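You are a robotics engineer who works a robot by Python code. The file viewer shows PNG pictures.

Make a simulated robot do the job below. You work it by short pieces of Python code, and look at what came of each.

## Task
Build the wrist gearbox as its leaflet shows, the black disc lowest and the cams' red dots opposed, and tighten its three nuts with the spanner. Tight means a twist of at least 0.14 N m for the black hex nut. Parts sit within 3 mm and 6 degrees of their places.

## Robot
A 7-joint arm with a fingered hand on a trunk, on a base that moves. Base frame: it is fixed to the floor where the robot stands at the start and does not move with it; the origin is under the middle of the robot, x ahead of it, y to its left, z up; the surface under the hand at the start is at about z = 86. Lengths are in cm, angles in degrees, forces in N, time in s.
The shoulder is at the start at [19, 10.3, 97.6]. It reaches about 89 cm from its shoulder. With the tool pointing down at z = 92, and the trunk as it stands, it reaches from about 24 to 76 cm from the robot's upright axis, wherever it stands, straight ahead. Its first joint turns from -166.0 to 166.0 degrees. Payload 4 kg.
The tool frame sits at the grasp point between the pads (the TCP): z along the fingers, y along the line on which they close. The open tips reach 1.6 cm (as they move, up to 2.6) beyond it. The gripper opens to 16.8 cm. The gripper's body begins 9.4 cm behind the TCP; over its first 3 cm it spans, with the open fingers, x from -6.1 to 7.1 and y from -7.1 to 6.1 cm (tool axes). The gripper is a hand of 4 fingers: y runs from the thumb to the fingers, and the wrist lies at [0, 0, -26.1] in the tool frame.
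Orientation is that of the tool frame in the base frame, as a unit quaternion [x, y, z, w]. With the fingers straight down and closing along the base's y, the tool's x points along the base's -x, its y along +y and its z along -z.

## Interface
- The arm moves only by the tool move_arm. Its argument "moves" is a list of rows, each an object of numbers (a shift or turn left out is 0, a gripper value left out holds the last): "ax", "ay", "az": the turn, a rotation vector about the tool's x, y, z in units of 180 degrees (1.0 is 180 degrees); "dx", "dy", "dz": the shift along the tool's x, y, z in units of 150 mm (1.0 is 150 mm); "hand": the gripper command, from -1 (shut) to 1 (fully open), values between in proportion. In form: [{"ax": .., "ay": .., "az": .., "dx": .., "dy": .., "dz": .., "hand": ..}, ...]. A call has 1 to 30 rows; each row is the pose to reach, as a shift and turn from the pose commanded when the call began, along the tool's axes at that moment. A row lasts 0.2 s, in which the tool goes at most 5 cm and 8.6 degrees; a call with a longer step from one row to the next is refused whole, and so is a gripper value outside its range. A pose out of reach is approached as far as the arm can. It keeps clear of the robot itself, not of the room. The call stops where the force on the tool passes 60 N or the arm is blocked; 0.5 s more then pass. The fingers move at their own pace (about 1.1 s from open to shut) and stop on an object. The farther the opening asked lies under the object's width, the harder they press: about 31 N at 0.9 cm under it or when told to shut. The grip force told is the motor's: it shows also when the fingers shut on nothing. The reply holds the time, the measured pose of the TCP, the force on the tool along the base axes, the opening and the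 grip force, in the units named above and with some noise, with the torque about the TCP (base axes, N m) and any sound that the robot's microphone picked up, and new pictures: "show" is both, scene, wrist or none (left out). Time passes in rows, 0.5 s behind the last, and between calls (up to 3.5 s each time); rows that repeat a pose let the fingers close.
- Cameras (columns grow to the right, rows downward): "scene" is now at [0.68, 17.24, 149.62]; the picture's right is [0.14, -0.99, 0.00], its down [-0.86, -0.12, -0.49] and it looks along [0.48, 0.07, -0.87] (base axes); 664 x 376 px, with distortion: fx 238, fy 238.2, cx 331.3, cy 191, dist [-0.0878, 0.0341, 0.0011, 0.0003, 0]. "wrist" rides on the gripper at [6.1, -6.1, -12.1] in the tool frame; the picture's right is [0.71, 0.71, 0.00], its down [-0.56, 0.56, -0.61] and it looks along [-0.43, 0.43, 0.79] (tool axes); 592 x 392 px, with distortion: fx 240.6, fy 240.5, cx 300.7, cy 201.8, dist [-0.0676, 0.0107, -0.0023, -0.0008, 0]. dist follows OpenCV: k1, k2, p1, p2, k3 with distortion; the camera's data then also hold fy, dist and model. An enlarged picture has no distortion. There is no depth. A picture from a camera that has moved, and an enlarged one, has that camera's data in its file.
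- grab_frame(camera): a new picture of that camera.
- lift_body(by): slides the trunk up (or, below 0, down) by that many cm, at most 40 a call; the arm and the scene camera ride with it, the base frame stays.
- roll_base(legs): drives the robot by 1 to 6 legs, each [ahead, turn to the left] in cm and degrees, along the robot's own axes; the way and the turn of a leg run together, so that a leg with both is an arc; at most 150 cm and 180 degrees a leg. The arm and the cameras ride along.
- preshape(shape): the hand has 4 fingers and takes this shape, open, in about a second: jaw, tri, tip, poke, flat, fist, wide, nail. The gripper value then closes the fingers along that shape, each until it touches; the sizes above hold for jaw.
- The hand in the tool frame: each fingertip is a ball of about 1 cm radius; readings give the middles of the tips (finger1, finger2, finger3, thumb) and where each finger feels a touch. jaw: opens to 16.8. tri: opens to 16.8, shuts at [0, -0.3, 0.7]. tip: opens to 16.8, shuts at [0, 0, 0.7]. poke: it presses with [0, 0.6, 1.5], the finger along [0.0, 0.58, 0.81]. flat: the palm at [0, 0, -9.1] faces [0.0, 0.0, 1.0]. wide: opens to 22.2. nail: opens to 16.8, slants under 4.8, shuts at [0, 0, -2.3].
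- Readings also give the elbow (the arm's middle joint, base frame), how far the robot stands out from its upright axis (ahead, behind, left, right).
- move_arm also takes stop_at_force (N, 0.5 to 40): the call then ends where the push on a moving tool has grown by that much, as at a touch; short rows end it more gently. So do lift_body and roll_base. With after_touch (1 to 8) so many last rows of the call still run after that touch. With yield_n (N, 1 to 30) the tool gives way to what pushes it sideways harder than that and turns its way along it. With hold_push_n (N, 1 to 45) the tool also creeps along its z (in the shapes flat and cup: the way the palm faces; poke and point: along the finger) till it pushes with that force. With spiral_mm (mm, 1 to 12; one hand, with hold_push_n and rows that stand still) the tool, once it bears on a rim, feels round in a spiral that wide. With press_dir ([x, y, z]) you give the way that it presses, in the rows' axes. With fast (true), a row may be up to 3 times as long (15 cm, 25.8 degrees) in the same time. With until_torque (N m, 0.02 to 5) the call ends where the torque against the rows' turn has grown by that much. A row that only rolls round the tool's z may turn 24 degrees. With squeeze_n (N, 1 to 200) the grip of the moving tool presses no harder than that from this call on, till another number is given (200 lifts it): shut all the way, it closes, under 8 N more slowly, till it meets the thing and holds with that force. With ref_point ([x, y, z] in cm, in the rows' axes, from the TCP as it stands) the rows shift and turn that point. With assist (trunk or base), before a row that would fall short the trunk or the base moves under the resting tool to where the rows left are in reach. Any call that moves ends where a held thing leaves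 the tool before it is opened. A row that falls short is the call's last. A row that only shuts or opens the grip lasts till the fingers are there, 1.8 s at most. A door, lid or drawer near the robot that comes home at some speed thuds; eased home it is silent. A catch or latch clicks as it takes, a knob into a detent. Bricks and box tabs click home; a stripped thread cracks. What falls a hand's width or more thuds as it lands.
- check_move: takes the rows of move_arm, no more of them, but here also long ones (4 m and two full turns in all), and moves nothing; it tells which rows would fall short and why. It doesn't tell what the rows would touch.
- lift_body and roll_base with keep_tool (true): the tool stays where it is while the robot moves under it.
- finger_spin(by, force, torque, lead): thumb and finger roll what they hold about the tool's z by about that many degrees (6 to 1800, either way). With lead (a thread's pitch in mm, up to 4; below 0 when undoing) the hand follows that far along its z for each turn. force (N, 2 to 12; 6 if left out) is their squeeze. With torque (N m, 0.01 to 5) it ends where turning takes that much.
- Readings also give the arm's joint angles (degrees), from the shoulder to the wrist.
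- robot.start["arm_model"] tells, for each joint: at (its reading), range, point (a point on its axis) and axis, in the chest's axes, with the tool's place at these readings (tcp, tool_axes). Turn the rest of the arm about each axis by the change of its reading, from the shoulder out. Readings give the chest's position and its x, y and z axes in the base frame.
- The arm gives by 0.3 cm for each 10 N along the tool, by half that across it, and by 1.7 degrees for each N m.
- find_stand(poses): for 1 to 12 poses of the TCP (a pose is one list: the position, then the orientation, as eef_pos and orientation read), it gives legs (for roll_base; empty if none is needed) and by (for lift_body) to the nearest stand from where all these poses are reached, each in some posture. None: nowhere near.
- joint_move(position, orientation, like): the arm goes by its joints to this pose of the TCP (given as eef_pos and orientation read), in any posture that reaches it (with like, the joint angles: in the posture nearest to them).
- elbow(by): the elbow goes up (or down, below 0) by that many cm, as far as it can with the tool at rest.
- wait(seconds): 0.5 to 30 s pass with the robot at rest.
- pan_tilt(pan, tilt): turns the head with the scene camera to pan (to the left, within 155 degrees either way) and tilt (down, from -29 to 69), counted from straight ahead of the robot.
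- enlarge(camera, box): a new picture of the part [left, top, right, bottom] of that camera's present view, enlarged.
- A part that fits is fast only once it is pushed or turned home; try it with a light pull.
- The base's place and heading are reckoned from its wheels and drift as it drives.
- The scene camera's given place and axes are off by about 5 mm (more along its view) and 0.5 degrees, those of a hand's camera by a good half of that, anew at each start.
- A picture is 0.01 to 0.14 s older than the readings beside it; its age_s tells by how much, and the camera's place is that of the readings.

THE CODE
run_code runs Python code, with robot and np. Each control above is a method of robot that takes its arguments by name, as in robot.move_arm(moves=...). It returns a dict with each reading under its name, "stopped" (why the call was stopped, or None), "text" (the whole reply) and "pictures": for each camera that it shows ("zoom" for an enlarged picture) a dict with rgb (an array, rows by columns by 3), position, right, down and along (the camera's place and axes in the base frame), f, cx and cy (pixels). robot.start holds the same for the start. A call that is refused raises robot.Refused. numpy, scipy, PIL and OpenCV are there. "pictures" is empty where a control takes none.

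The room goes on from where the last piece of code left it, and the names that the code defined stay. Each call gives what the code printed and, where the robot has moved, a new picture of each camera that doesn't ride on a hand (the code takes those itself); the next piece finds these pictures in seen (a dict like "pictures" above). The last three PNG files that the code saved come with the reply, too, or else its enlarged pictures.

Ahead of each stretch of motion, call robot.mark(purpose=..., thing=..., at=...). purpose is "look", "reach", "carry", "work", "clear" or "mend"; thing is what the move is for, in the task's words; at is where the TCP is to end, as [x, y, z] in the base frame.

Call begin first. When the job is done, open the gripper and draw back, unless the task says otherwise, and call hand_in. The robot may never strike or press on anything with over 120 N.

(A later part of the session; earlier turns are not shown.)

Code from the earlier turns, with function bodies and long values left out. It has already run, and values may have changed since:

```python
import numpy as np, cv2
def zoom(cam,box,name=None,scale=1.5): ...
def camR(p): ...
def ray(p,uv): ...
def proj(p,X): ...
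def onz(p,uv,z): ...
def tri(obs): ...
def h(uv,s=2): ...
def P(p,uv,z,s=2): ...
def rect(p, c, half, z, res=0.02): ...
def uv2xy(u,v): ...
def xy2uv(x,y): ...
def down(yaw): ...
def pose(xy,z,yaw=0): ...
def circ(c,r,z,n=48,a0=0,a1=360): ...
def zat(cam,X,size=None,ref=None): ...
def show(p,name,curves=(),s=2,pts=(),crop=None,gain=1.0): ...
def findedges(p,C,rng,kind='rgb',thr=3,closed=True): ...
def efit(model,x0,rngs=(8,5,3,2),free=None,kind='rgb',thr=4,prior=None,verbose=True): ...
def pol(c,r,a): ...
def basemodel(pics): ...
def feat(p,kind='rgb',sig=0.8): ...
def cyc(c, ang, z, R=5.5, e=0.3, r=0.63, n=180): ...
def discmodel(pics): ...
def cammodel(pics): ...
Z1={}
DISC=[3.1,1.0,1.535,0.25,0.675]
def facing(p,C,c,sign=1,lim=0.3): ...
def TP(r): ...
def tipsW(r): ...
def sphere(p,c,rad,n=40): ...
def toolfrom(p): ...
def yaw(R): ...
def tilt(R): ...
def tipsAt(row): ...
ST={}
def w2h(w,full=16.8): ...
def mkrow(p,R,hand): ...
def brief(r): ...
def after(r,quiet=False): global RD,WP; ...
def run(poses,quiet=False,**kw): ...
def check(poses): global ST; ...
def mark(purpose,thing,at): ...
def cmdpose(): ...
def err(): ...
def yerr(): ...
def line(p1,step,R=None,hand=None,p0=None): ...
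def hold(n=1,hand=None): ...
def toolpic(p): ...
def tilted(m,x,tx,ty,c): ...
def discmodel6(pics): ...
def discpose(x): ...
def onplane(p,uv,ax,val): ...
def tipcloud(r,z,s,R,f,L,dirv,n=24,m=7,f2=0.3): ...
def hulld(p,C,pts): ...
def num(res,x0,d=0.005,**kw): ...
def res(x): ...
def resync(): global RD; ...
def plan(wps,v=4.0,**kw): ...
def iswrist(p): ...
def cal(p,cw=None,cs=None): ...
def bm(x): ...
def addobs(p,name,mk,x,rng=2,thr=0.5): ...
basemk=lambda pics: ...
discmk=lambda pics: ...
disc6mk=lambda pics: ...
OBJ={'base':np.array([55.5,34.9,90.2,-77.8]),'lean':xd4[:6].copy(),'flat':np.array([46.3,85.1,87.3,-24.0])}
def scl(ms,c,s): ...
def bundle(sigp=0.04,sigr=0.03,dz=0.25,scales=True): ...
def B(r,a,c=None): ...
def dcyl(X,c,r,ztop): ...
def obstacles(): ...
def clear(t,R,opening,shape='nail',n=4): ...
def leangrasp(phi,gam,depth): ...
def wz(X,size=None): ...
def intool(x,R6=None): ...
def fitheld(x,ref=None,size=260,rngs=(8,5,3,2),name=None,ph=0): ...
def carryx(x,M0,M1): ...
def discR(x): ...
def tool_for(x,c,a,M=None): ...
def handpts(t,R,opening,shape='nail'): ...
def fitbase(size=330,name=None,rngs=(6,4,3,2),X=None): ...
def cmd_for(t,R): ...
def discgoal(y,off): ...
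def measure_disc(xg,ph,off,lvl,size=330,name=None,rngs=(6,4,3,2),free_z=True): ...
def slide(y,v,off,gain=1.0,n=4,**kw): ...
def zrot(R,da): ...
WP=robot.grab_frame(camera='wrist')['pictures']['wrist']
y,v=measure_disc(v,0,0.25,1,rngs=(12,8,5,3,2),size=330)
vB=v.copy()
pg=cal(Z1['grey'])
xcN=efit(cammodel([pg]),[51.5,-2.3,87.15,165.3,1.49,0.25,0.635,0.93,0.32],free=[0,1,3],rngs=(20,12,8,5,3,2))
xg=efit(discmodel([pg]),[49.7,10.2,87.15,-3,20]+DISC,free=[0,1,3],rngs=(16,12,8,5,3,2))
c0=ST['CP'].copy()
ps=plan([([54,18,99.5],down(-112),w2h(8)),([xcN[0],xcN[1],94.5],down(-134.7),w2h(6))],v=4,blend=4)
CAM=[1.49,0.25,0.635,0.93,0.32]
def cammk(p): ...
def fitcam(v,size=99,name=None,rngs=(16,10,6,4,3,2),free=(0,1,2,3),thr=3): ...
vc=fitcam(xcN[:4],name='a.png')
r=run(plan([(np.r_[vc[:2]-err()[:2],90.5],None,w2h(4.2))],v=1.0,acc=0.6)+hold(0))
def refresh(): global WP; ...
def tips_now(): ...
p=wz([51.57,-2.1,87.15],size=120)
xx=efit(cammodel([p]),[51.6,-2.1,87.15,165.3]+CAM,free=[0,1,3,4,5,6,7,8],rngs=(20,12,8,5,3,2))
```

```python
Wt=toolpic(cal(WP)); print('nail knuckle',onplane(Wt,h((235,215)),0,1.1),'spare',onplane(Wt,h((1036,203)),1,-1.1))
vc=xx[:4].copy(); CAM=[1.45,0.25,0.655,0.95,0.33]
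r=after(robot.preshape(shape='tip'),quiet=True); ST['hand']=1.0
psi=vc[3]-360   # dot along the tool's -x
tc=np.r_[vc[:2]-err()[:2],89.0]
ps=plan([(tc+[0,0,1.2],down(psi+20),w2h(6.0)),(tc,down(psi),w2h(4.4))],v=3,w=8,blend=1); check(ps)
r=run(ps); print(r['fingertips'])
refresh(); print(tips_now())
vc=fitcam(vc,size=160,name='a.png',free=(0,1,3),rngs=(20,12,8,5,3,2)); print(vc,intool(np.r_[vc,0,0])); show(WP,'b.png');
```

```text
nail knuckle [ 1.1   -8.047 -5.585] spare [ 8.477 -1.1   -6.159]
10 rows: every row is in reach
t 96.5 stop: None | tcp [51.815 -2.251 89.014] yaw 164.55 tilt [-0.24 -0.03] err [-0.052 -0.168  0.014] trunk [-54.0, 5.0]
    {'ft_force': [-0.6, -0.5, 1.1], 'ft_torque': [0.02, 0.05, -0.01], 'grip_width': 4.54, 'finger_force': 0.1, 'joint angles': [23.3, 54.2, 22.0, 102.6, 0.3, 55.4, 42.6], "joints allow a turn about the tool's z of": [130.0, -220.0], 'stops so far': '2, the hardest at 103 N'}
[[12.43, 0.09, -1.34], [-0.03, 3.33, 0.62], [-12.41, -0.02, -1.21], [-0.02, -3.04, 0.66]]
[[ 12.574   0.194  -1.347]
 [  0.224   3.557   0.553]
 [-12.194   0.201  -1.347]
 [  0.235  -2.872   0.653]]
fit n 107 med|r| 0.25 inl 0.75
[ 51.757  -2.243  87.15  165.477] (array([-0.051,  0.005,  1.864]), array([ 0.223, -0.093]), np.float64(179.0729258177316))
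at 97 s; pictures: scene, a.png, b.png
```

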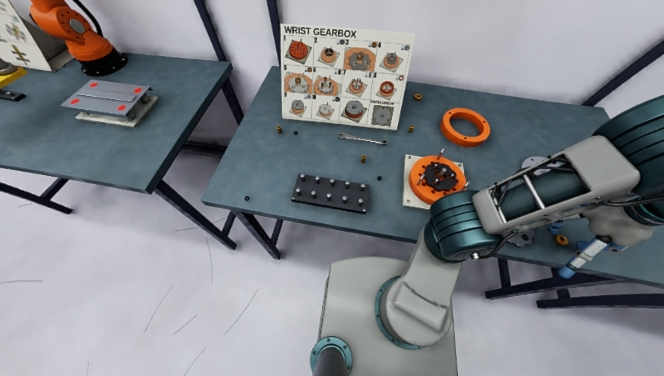

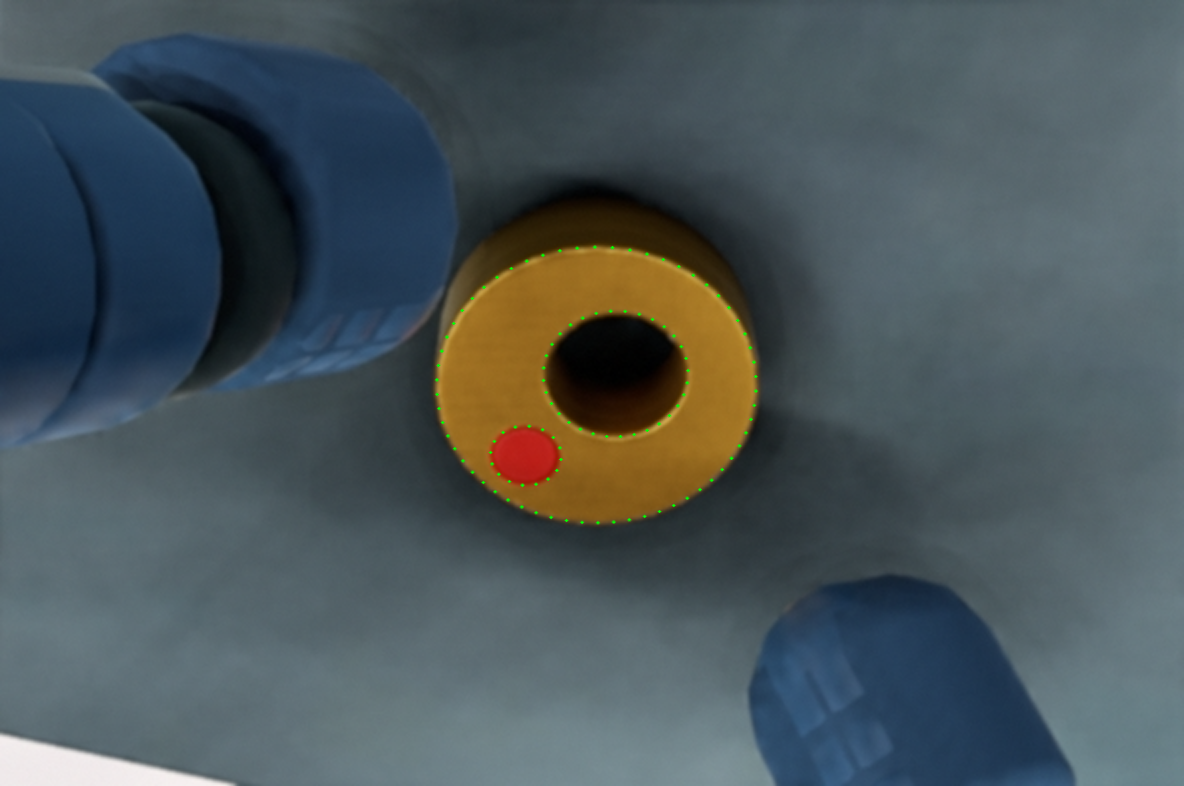

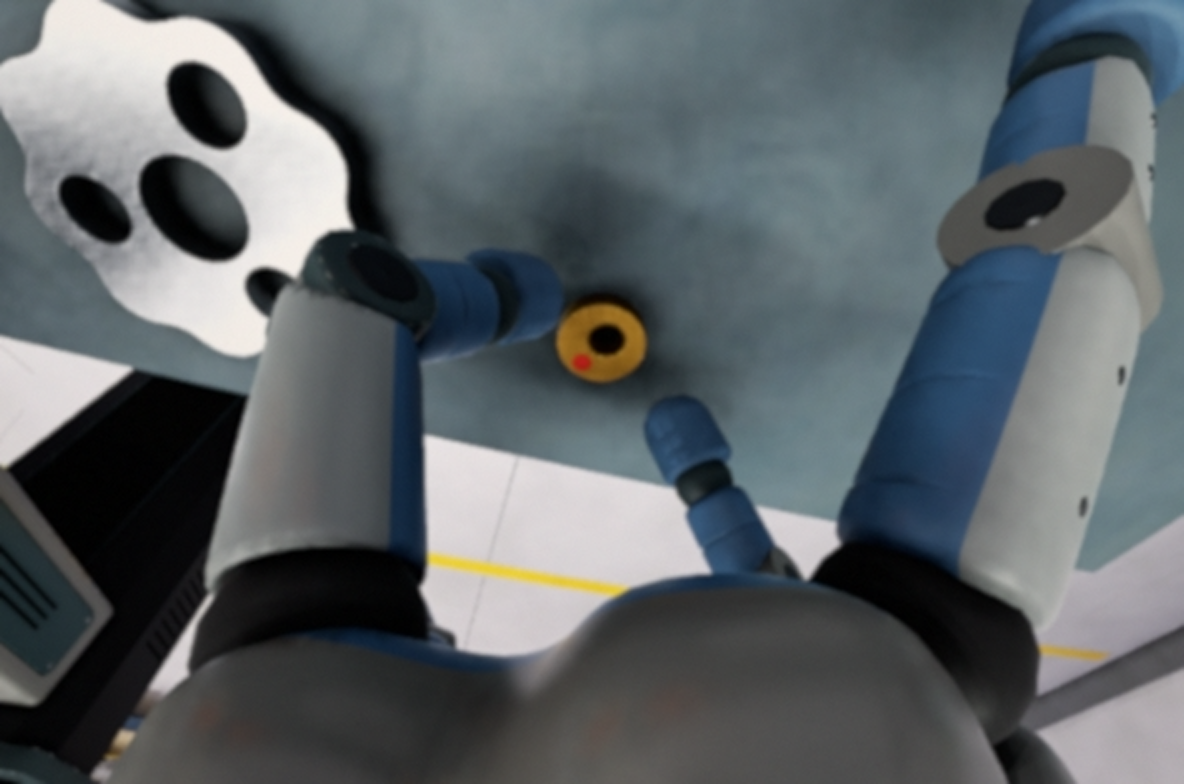

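```python
t,R=ST['M']; tg=np.r_[vc[:2],0]-R.apply([0,0.16,0])*[1,1,0]; tc=tg-err(); tc[2]=88.1
r=run(line(tc,0.35,hand=w2h(3.7))+line(tc-[0,0,0.7],0.08,p0=tc),stop_at_force=2.5); print(r['fingertips'])
vc=fitcam(vc,size=160,free=(0,1,3)); print(vc,intool(np.r_[vc,0,0]))
r=run(hold(5,-1.0),squeeze_n=4); print(r['fingertips'])
vc=fitcam(vc,size=160,name='a.png',free=(0,1,3)); print(vc,intool(np.r_[vc,0,0]))
```

```text
t 99.2 stop: stopped in row 11: the force on the tool changed by as much as was asked; the commanded pose now lies on the row's line, as far along as the tool got | tcp [51.704 -2.141 87.706] yaw 164.70 tilt [-0.157  0.064] err [-0.148 -0.221  0.306] trunk [-54.0, 5.0]
    {'ft_force': [0.8, 0.5, 0.0], 'ft_torque': [0.02, 0.01, 0.03], 'grip_width': 3.8, 'finger_force': 0.1, 'touch': [None, None, None, [0.17, -2.88, 1.71]], 'joint angles': [23.0, 54.4, 23.4, 103.6, 0.2, 53.1, 42.5], "joints allow a turn about the tool's z of": [130.0, -220.0], 'stops so far': '2, the hardest at 103 N', 'stopped in row 11': "the force on the tool changed by as much as was asked; the commanded pose now lies on the row's line, as far along as the tool got"}
   resync cmd [52.009 -2.167 87.7  ] yaw 164.76 tilt [0. 0.] meas-cmd [-0.305  0.026  0.006]
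[[12.43, 0.09, -1.34], [0.02, 2.79, 0.56], [-12.41, 0.0, -1.23], [-0.09, -2.76, 0.6]]
fit n 103 med|r| 0.34 inl 0.79
[ 51.616  -2.299  87.15  166.188] (array([-0.042,  0.175,  0.556]), array([0.169, 0.02 ]), np.float64(178.51642206573297))
t 100.7 stop: None | tcp [51.71  -2.149 87.691] yaw 164.71 tilt [-0.179  0.031] err [-0.299  0.018 -0.009] trunk [-54.0, 5.0]
    {'ft_force': [0.8, -0.2, 0.2], 'mean force': [-0.04, -0.14, 0.67], 'ft_torque': [-0.04, -0.01, -0.01], 'grip_width': 2.81, 'finger_force': 4.0, 'touch': [None, [0.03, 1.55, 0.99], None, [-0.09, -1.51, 0.64]], 'joint angles': [23.0, 54.4, 23.4, 103.7, 0.3, 53.0, 42.5], "joints allow a turn about the tool's z of": [130.0, -220.0], 'stops so far': '2, the hardest at 103 N'}
[[11.07, 0.08, -0.23], [-0.03, 2.35, 0.6], [-11.36, -0.01, -0.37], [-0.05, -2.12, 0.59]]
fit n 100 med|r| 0.50 inl 0.67
[ 51.632  -2.202  87.15  165.954] (array([-0.059,  0.071,  0.541]), array([ 0.18 , -0.018]), np.float64(178.75824811301288))
at 101 s; pictures: scene, a.png
```

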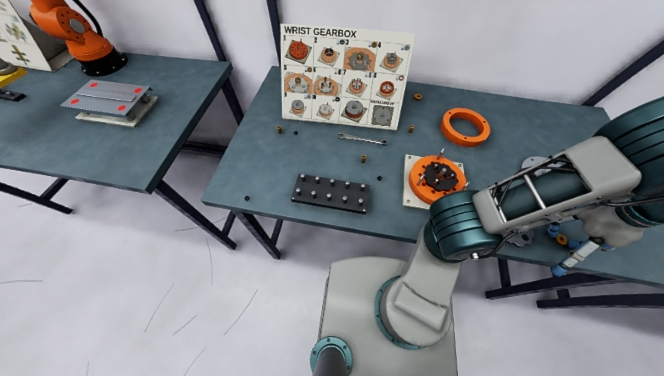

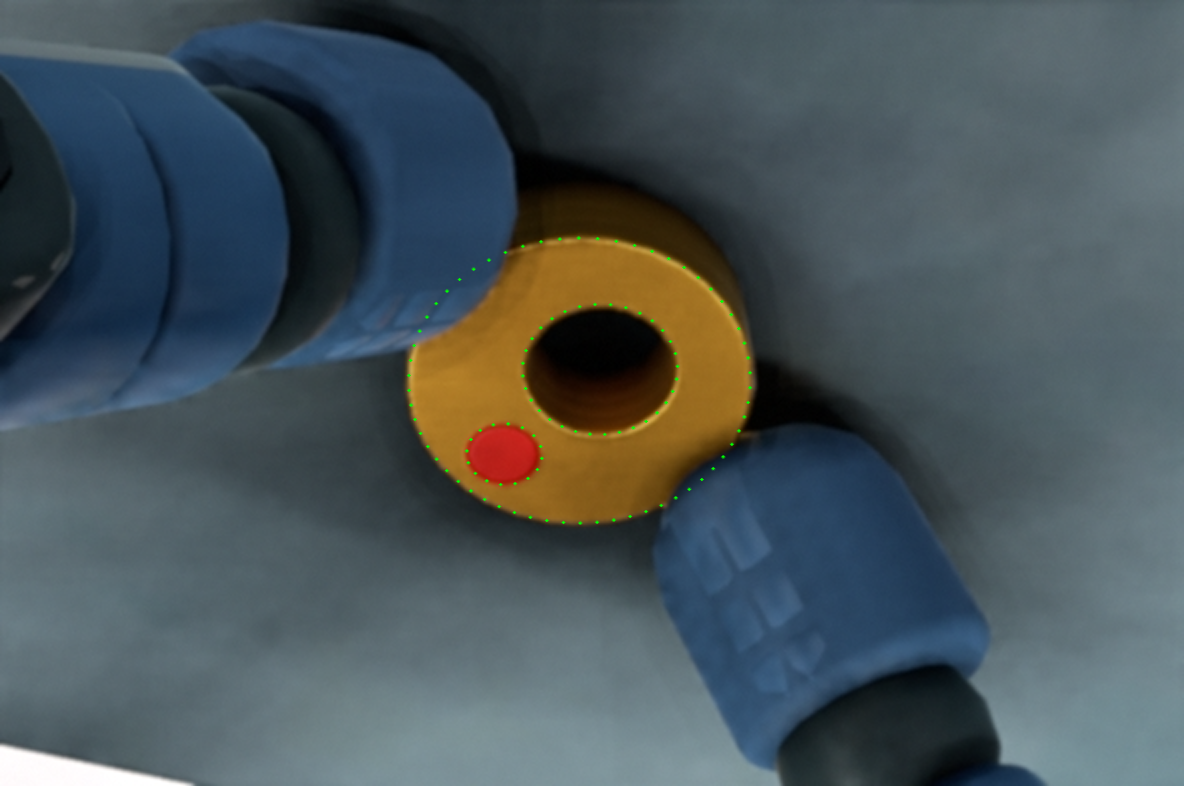

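```python
def cam6mk(p): return lambda x:tilted(cammodel([p])([x[0],x[1],x[2],x[3]]+CAM),x,x[4],x[5],np.array(x[:3]))
def fitcam6(x,size=140,name=None,free=range(6),rngs=(10,6,4,3,2)):
    p=wz(x[:3],size=size); x=efit(cam6mk(p),x[:6],free=free,rngs=rngs,thr=3)
    if name: show(p,name,[m[1] for m in cam6mk(p)(x)])
    return x
xc0=fitcam6(np.r_[vc,0,0],free=range(4)); print(xc0,intool(xc0)); M0=ST['M']
mark('carry','cam',[55.9,35.1,92.75])
r=run(plan([(ST['CP']+[0,0,2.4],None,None)],v=0.8,acc=0.4)); print(r['fingertips'])
xc1=fitcam6(carryx(xc0,M0,ST['M']),name='a.png'); print(xc1,intool(xc1))
```

```text
fit n 95 med|r| 0.38 inl 0.74
[ 51.642  -2.195  87.168 166.052   0.      0.   ] (array([-0.052,  0.062,  0.524]), array([ 0.18 , -0.018]), np.float64(178.6596291032004))
t 101.9 stop: None | tcp [51.761 -2.05  90.194] yaw 164.70 tilt [-0.216 -0.073] err [-0.248  0.118  0.094] trunk [-54.0, 5.0]
    {'ft_force': [-0.3, -0.6, -0.7], 'ft_torque': [0.01, -0.01, -0.04], 'grip_width': 2.81, 'finger_force': 3.7, 'touch': [None, [-0.06, 1.45, 0.85], None, [-0.09, -1.53, 0.73]], 'joint angles': [23.4, 54.0, 20.7, 102.3, 0.2, 57.1, 42.5], "joints allow a turn about the tool's z of": [130.0, -220.0], 'stops so far': '2, the hardest at 103 N'}
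[[10.65, -0.03, 0.03], [-0.03, 2.35, 0.6], [-10.79, 0.0, 0.05], [-0.05, -2.12, 0.59]]
fit n 101 med|r| 0.31 inl 0.80
[ 51.678  -2.107  89.629 165.749   1.066  -0.019] (array([-0.064,  0.076,  0.565]), array([-0.074, -1.16 ]), np.float64(178.94974066888673))
at 102 s; pictures: scene, a.png
```

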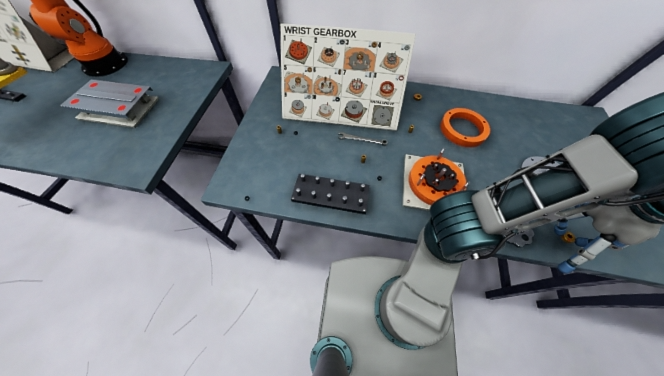

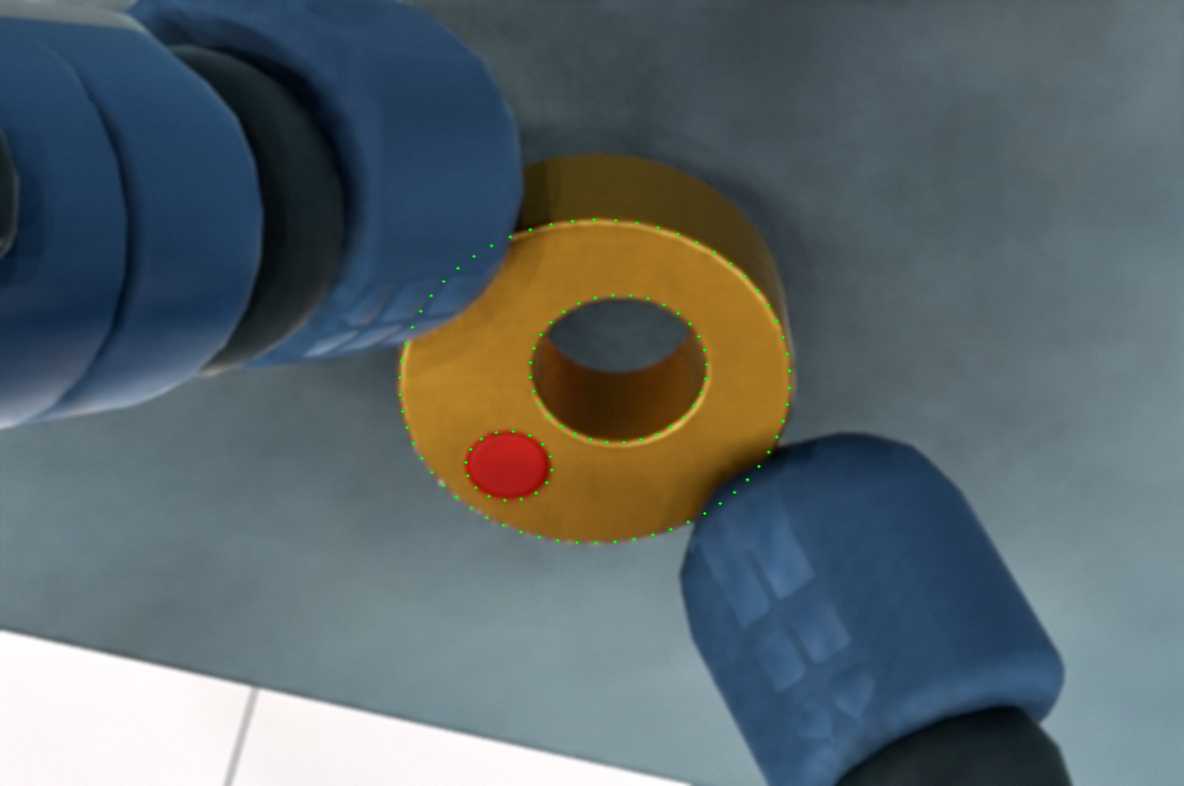

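```python
y=OBJ['base']; g=discgoal(y,0.25)
xl=xc1.copy(); xl[4:6]=0
tH,RH=tool_for(xl,[g[0],g[1],y[2]+6.25],y[3]); RH=down(yaw(RH)); print(tH,yaw(RH))
M0=ST['M']
ps=plan([([52,3,96],down(175),None),([55.3,28,98.8],down(-95),None),(tH+[0,0,1.3],RH,None),(tH,RH,None)],v=3.0,w=7,acc=0.6,blend=2.0); check(ps)
r=run(ps); print(r['fingertips'])
xc2=fitcam6(carryx(xc1,M0,ST['M']),name='a.png'); print(xc2,intool(xc2))
y,v=measure_disc(vB,0,0.25,1,name='b.png',rngs=(16,12,8,5,3,2),size=330)
```

```text
[55.792 35.149 96.908] -78.91781408344326
23 rows: every row is in reach
t 106.9 stop: None | tcp [55.499 35.347 96.876] yaw -79.01 tilt [0.087 0.059] err [-0.293  0.198 -0.032] trunk [-54.0, 5.0]
    {'ft_force': [-0.6, 0.2, -0.2], 'ft_torque': [0.0, 0.01, -0.01], 'grip_width': 2.82, 'finger_force': 4.1, 'touch': [None, [-0.07, 1.54, 0.8], None, [-0.08, -1.48, 0.83]], 'joint angles': [-7.1, 36.2, -17.1, 131.8, -0.4, 65.3, -24.8], "joints allow a turn about the tool's z of": [200.0, -170.0], 'stops so far': '2, the hardest at 103 N'}
[[10.65, -0.03, 0.03], [-0.03, 2.35, 0.6], [-10.79, 0.0, 0.05], [-0.05, -2.12, 0.59]]
fit n 99 med|r| 0.59 inl 0.60
[ 55.56   35.328  96.339 -78.758  -0.219   1.311] (array([-0.031,  0.055,  0.537]), array([-0.006, -1.426]), np.float64(179.75020209364942))
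base [ 55.835  35.374  90.028 -77.84 ] disc [ 55.985  35.189  91.105 -76.887] | off goal [0.097 0.059] |e| 0.113 ang 0.95 h 1.077
at 107 s; pictures: scene, a.png, b.png
```

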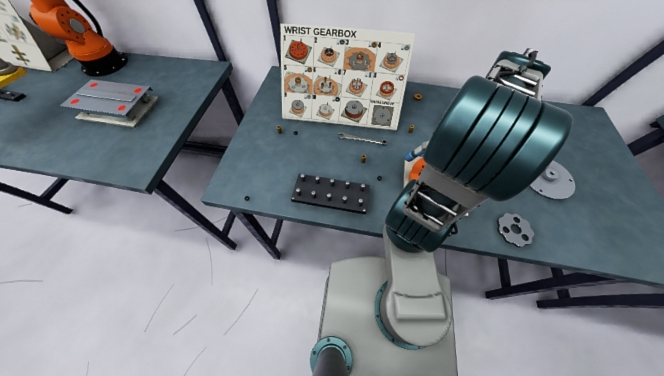

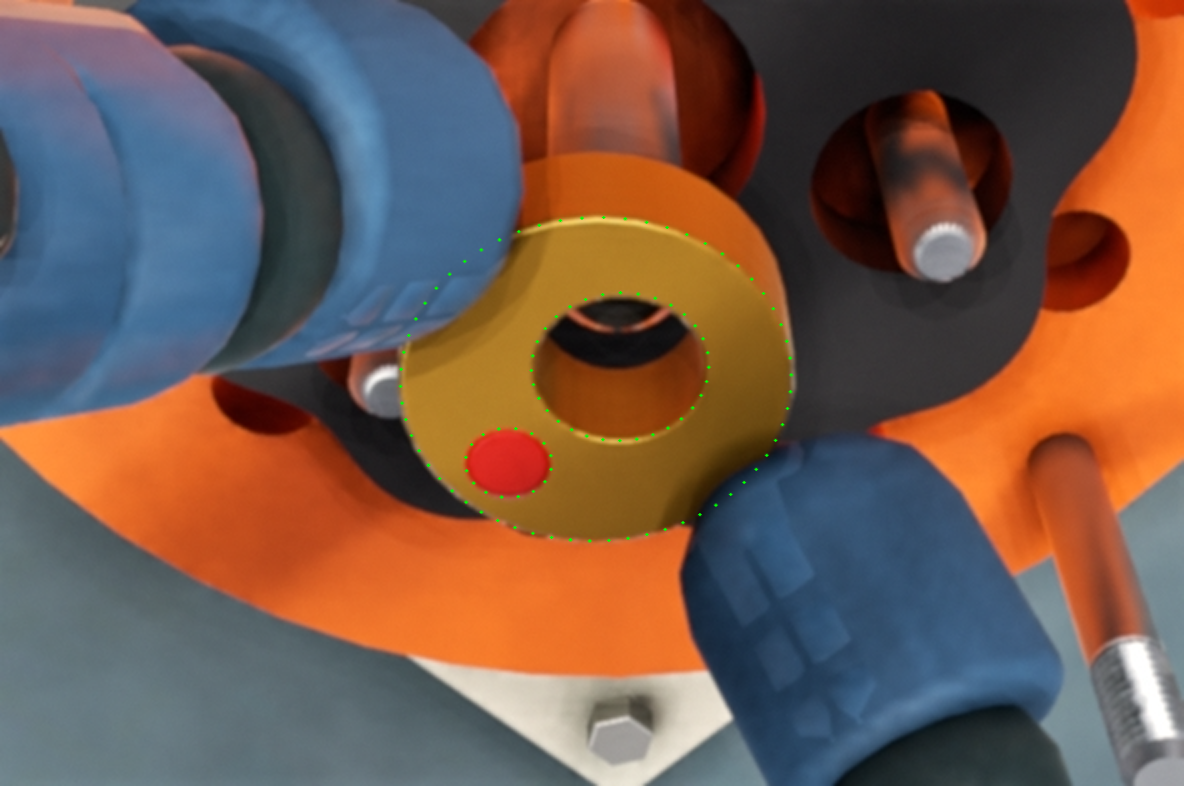

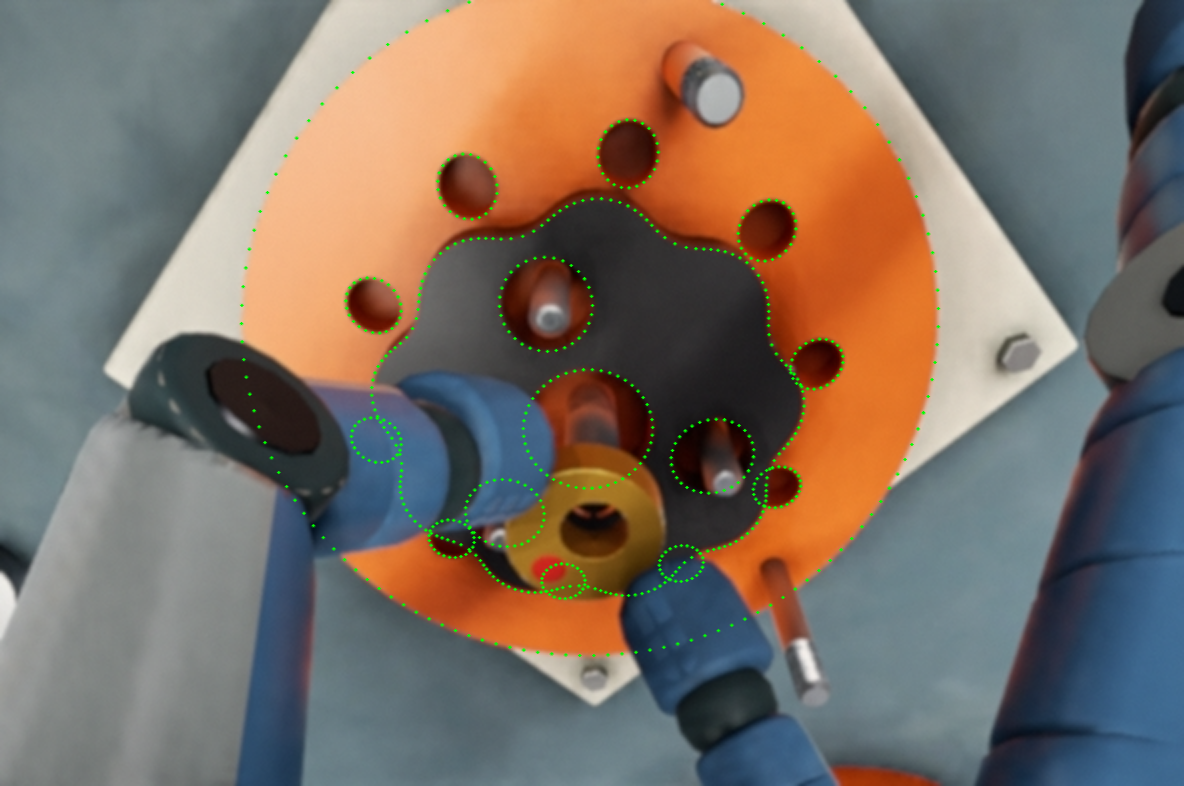

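```python
OBJ['base']=y.copy()
def campos(x,ztool=0.62):
    "slide the fitted cam along the line of sight to the known height in the hand"
    t,R=ST['M']; c=cal(WP)['position']; d=x[:3]-c; k=(ztool-R.inv().apply(c-t)[2])/R.inv().apply(d)[2]; return c+d*k
def camerr(x,y,off,ztool=0.62):
    c=campos(x,ztool); bore=pol(c[:2],-0.25,x[3]); return y[:2]-bore, ((y[3]+(0 if off>0 else 180))-x[3]+180)%360-180, c[2]-1.03-(y[2]+4.45)
e,da,gap=camerr(xc2,y,0.25); print(e,da,gap)
M0=ST['M']; R1=zrot(ST['CR'],da+1.0)
r=run(line(ST['CP']+np.r_[e,-(gap-0.25)],0.25,R=R1))
xc2=fitcam6(carryx(xc2,M0,ST['M']),name='a.png'); print(xc2,intool(xc2))
y,v=measure_disc(vB,0,0.25,1,rngs=(16,12,8,5,3,2),size=330); print(camerr(xc2,y,0.25))
```

```text
[ 0.278 -0.169] 0.9183945602471226 0.7482374442419228
t 107.8 stop: None | tcp [55.741 35.061 96.419] yaw -77.06 tilt [0.001 0.144] err [-0.329  0.08   0.009] trunk [-54.0, 5.0]
    {'ft_force': [0.6, -0.1, -0.5], 'ft_torque': [0.03, 0.0, -0.01], 'grip_width': 2.77, 'finger_force': 3.9, 'touch': [None, [-0.07, 1.52, 0.84], None, [-0.05, -1.51, 0.84]], 'joint angles': [-6.5, 35.6, -16.3, 132.1, -0.4, 64.2, -26.8], "joints allow a turn about the tool's z of": [210.0, -170.0], 'stops so far': '2, the hardest at 103 N'}
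fit n 96 med|r| 0.49 inl 0.59
[ 55.75   35.039  95.9   -76.749   0.478   0.065] (array([-0.025,  0.004,  0.518]), array([0.341, 0.01 ]), np.float64(179.68465943829128))
base [ 55.811  35.285  90.049 -77.883] disc [ 55.97   35.094  91.113 -76.917] | off goal [0.106 0.054] |e| 0.119 ang 0.97 h 1.064
(array([0.061, 0.038]), np.float64(-1.1335787880491353), np.float64(0.2692659968616624))
at 108 s; pictures: scene, a.png
```

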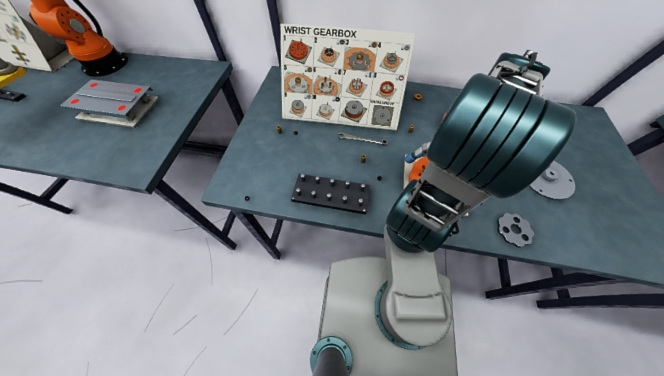

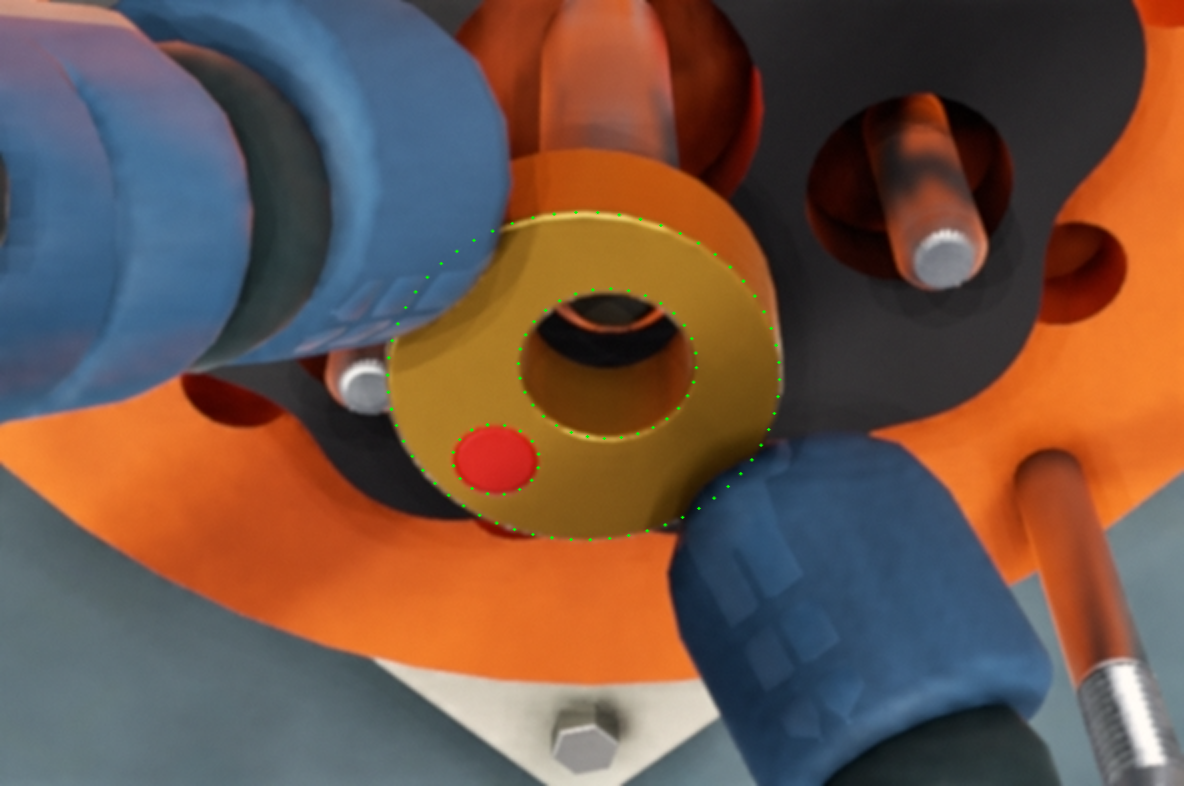

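```python
OBJ['base']=y.copy(); e,da,gap=camerr(xc2,y,0.25); M0=ST['M']
p1=ST['CP']+np.r_[e*0.8,-0.15]
r=run(line(p1,0.15)+line(p1-[0,0,1.5],0.15,p0=p1),stop_at_force=4)
xc2=fitcam6(carryx(xc2,M0,ST['M']),name='a.png'); print(xc2,intool(xc2))
y,v=measure_disc(vB,0,0.25,1,rngs=(16,12,8,5,3,2),size=330); print(camerr(xc2,y,0.25))
```

```text
t 110.5 stop: None | tcp [55.985 35.179 94.796] yaw -77.10 tilt [-0.061  0.204] err [-0.133  0.169  0.036] trunk [-54.0, 5.0]
    {'ft_force': [-1.2, 2.0, -0.2], 'ft_torque': [0.02, 0.05, 0.01], 'grip_width': 2.81, 'finger_force': 3.8, 'touch': [None, [-0.1, 1.52, 0.72], None, [-0.07, -1.42, 0.8]], 'joint angles': [-6.5, 35.5, -14.8, 134.1, -0.4, 60.7, -26.7], "joints allow a turn about the tool's z of": [210.0, -170.0], 'stops so far': '2, the hardest at 103 N'}
fit n 95 med|r| 0.38 inl 0.76
[ 55.915  35.232  94.409 -76.277   3.857   0.769] (array([ 0.066, -0.057,  0.387]), array([3.717, 0.125]), np.float64(179.17433375584648))
base [ 55.999  35.395  90.011 -77.94 ] disc [ 56.153  35.204  91.073 -76.998] | off goal [0.101 0.054] |e| 0.115 ang 0.94 h 1.062
(array([ 0.013, -0.   ]), np.float64(-1.6622595693721394), np.float64(-1.3148303261486234))
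at 111 s; pictures: scene, a.png
```

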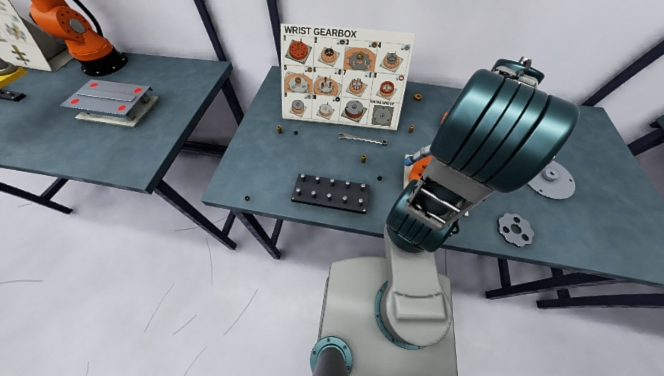

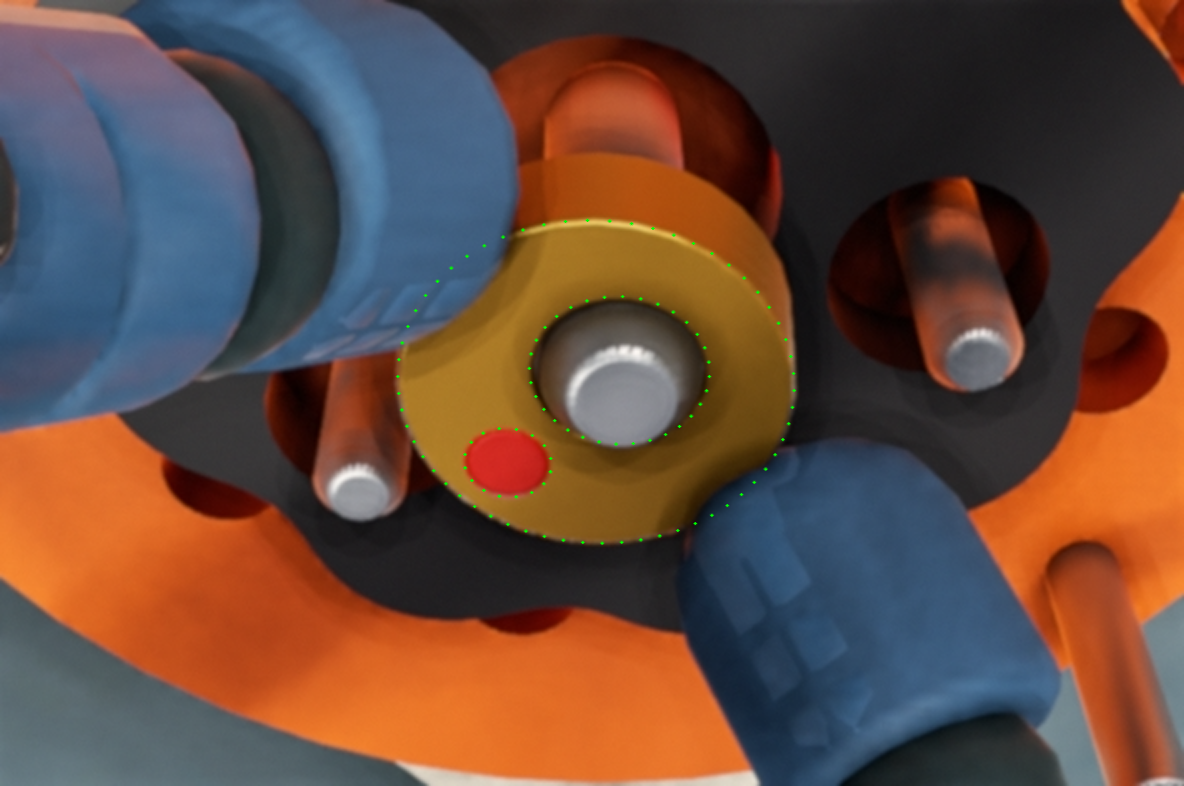

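```python
OBJ['base']=y.copy(); M0=ST['M']
p1=ST['CP']+[-0.03,0.06,-1.6]
r=run(line(p1,0.3)+line(p1-[0,0,0.8],0.08,p0=p1),stop_at_force=4)
xc2=fitcam6(carryx(xc2,M0,ST['M']),name='a.png'); print(xc2,intool(xc2))
y,v=measure_disc(vB,0,0.25,1,rngs=(16,12,8,5,3,2),size=330); print(camerr(xc2,y,0.25),ST['M'][0][2]-y[2])
```

```text
t 114.0 stop: stopped in row 15: the force on the tool changed by as much as was asked; the commanded pose now lies on the row's line, as far along as the tool got | tcp [55.859 35.142 92.81 ] yaw -77.11 tilt [0.104 0.039] err [-0.23   0.072  0.45 ] trunk [-54.0, 5.0]
    {'ft_force': [0.2, 0.5, 1.7], 'ft_torque': [0.01, 0.02, 0.01], 'grip_width': 2.72, 'finger_force': 3.8, 'touch': [None, [-0.1, 1.54, 0.81], None, [-0.2, -1.32, 0.76]], 'joint angles': [-6.5, 35.3, -12.9, 136.9, -0.3, 56.0, -26.7], "joints allow a turn about the tool's z of": [210.0, -170.0], 'stops so far': '2, the hardest at 103 N', 'stopped in row 15': "the force on the tool changed by as much as was asked; the commanded pose now lies on the row's line, as far along as the tool got"}
   resync cmd [55.877 35.336 92.71 ] yaw -77.00 tilt [0. 0.] meas-cmd [-0.019 -0.194  0.1  ]
fit n 82 med|r| 0.37 inl 0.66
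[ 55.875  35.162  92.372 -77.198  -0.29    0.191] (array([0.015, 0.02 , 0.438]), array([-0.255, -0.361]), np.float64(-179.9173135238814))
base [ 55.971  35.321  90.09  -77.905] disc [ 56.128  35.135  91.139 -76.815] | off goal [0.104 0.058] |e| 0.119 ang 1.09 h 1.049
(array([ 0.048, -0.022]), np.float64(-0.7069081900058336), np.float64(-3.3798299074978218)) 2.7199819216831287
at 114 s; pictures: scene, a.png
```

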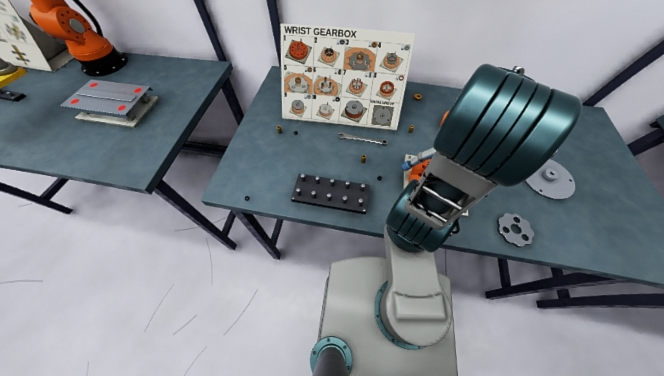

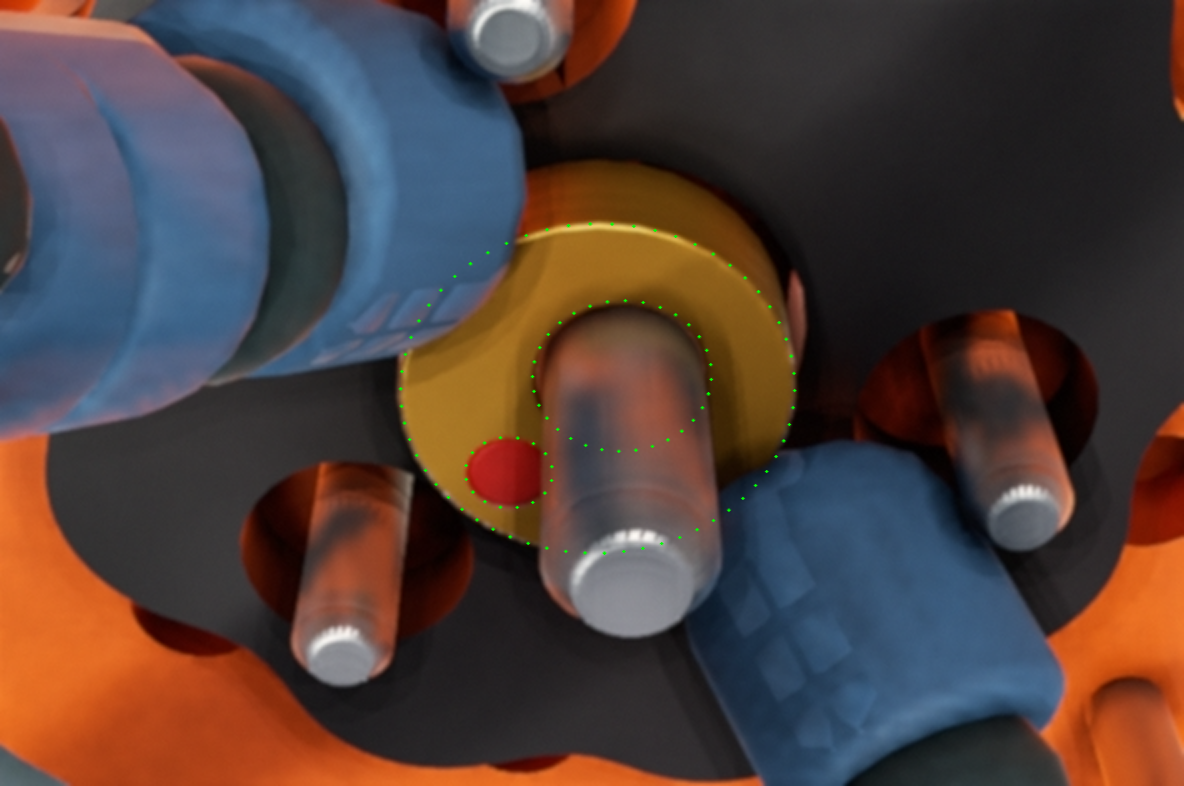

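```python
OBJ['base']=y.copy()
r=run([(ST['CP']+[0,0,0.15],ST['CR'],w2h(3.4)),(ST['CP']+[0,0,0.3],ST['CR'],w2h(3.7))]); print(r['fingertips'])
refresh(); p=wz([56,35.2,91.5],size=160); show(p,'a.png')
y,v=measure_disc(vB,0,0.25,1,rngs=(16,12,8,5,3,2),size=330)
```

```text
t 114.9 stop: None | tcp [55.707 35.074 92.955] yaw -77.06 tilt [0.03  0.113] err [-0.17  -0.262 -0.055] trunk [-54.0, 5.0]
    {'ft_force': [-0.3, 0.0, 0.5], 'ft_torque': [-0.02, 0.0, -0.02], 'grip_width': 3.53, 'finger_force': 0.0, 'joint angles': [-6.4, 35.4, -13.2, 136.6, -0.3, 56.6, -26.7], "joints allow a turn about the tool's z of": [210.0, -170.0], 'stops so far': '2, the hardest at 103 N'}
[[10.99, 0.03, -0.17], [0.03, 2.7, 0.76], [-11.0, 0.02, -0.16], [0.0, -2.77, 0.7]]
base [ 55.817  35.275  89.971 -77.847] disc [ 55.975  35.084  91.019 -76.802] | off goal [0.105 0.054] |e| 0.118 ang 1.05 h 1.048
at 115 s; pictures: scene, a.png
```

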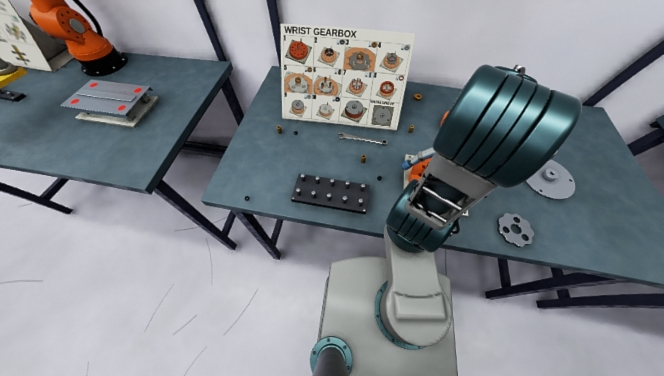

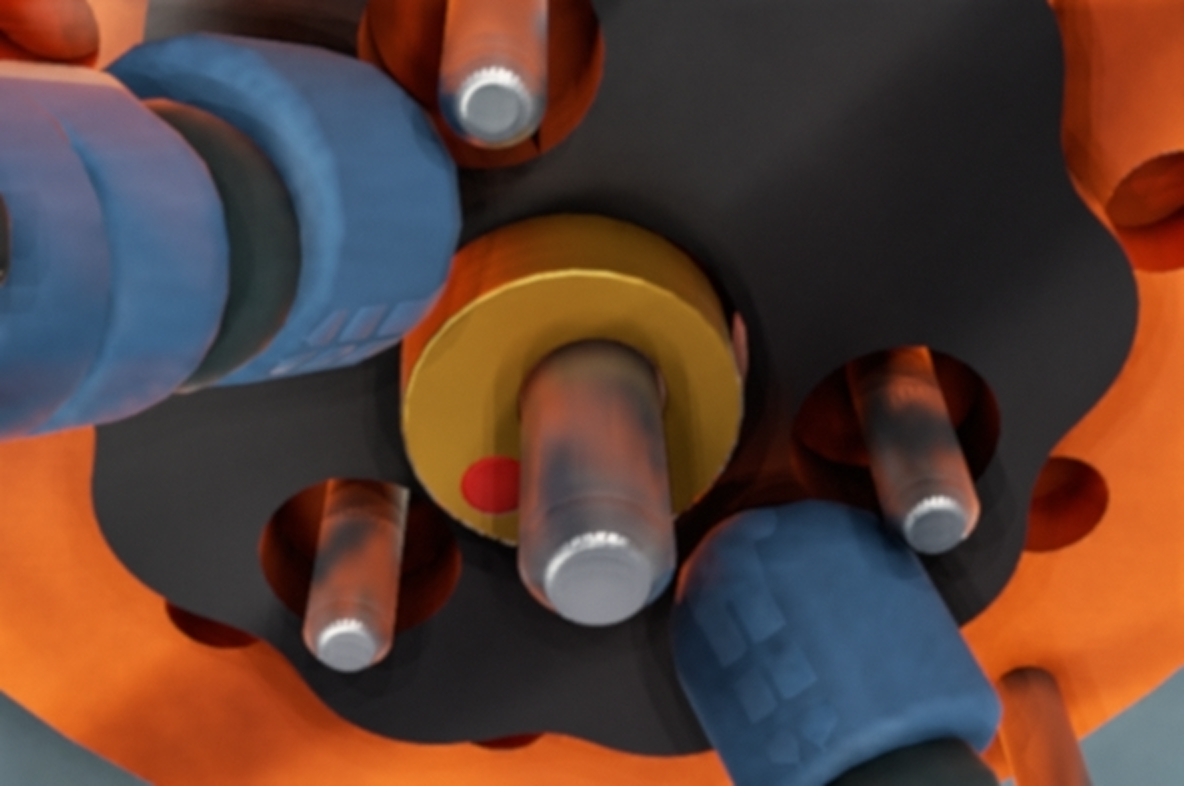

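```python
def fitcam_on(x,name=None,size=130,rngs=(12,8,5,3,2),free=range(6),tiltprior=0.0):
    "cam on the shaft: edges hidden by the shaft are left out"
    p=wz(x[:3],size=size); y=OBJ['base']
    sh=np.vstack([circ(y[:2],0.68,z,24) for z in (x[2],y[2]+4.45)]); H=cv2.convexHull(proj(p,sh).astype(np.float32))
    def mk(x):
        out=[]
        for i,m in enumerate(cam6mk(p)(x)):
            out.append(m+(masks[i],))
        return out
    masks=[np.array([cv2.pointPolygonTest(H,(float(a),float(b)),True)<-3 for a,b in proj(p,m[1])]) for m in cam6mk(p)(x)]
    masks[1]=facing(p,cam6mk(p)(x)[1][1],pol(x[:2],-0.25,x[3]),1,0.2)
    x=efit(mk,x[:6],free=free,rngs=rngs,thr=2)
    if name: show(p,name,[m[1][m[3]] for m in mk(x)])
    return x
OBJ['base']=y.copy()
xc3=fitcam_on(np.r_[discgoal(y,0.25),y[2]+2.0,-77.5,0,0],name='a.png'); print(xc3,'h',xc3[2]-y[2],'centre rel shaft',xc3[:2]-y[:2],'disc rel',v[:2]-y[:2])
zoom('wrist',[300,150,350,190],'b.png',2);
```

```text
fit n 71 med|r| 0.26 inl 0.86
[ 55.759  35.142  92.208 -76.848  -1.874   2.852] h 2.236819550257465 centre rel shaft [-0.058 -0.133] disc rel [ 0.158 -0.191]
at 115 s; pictures: a.png, b.png
```

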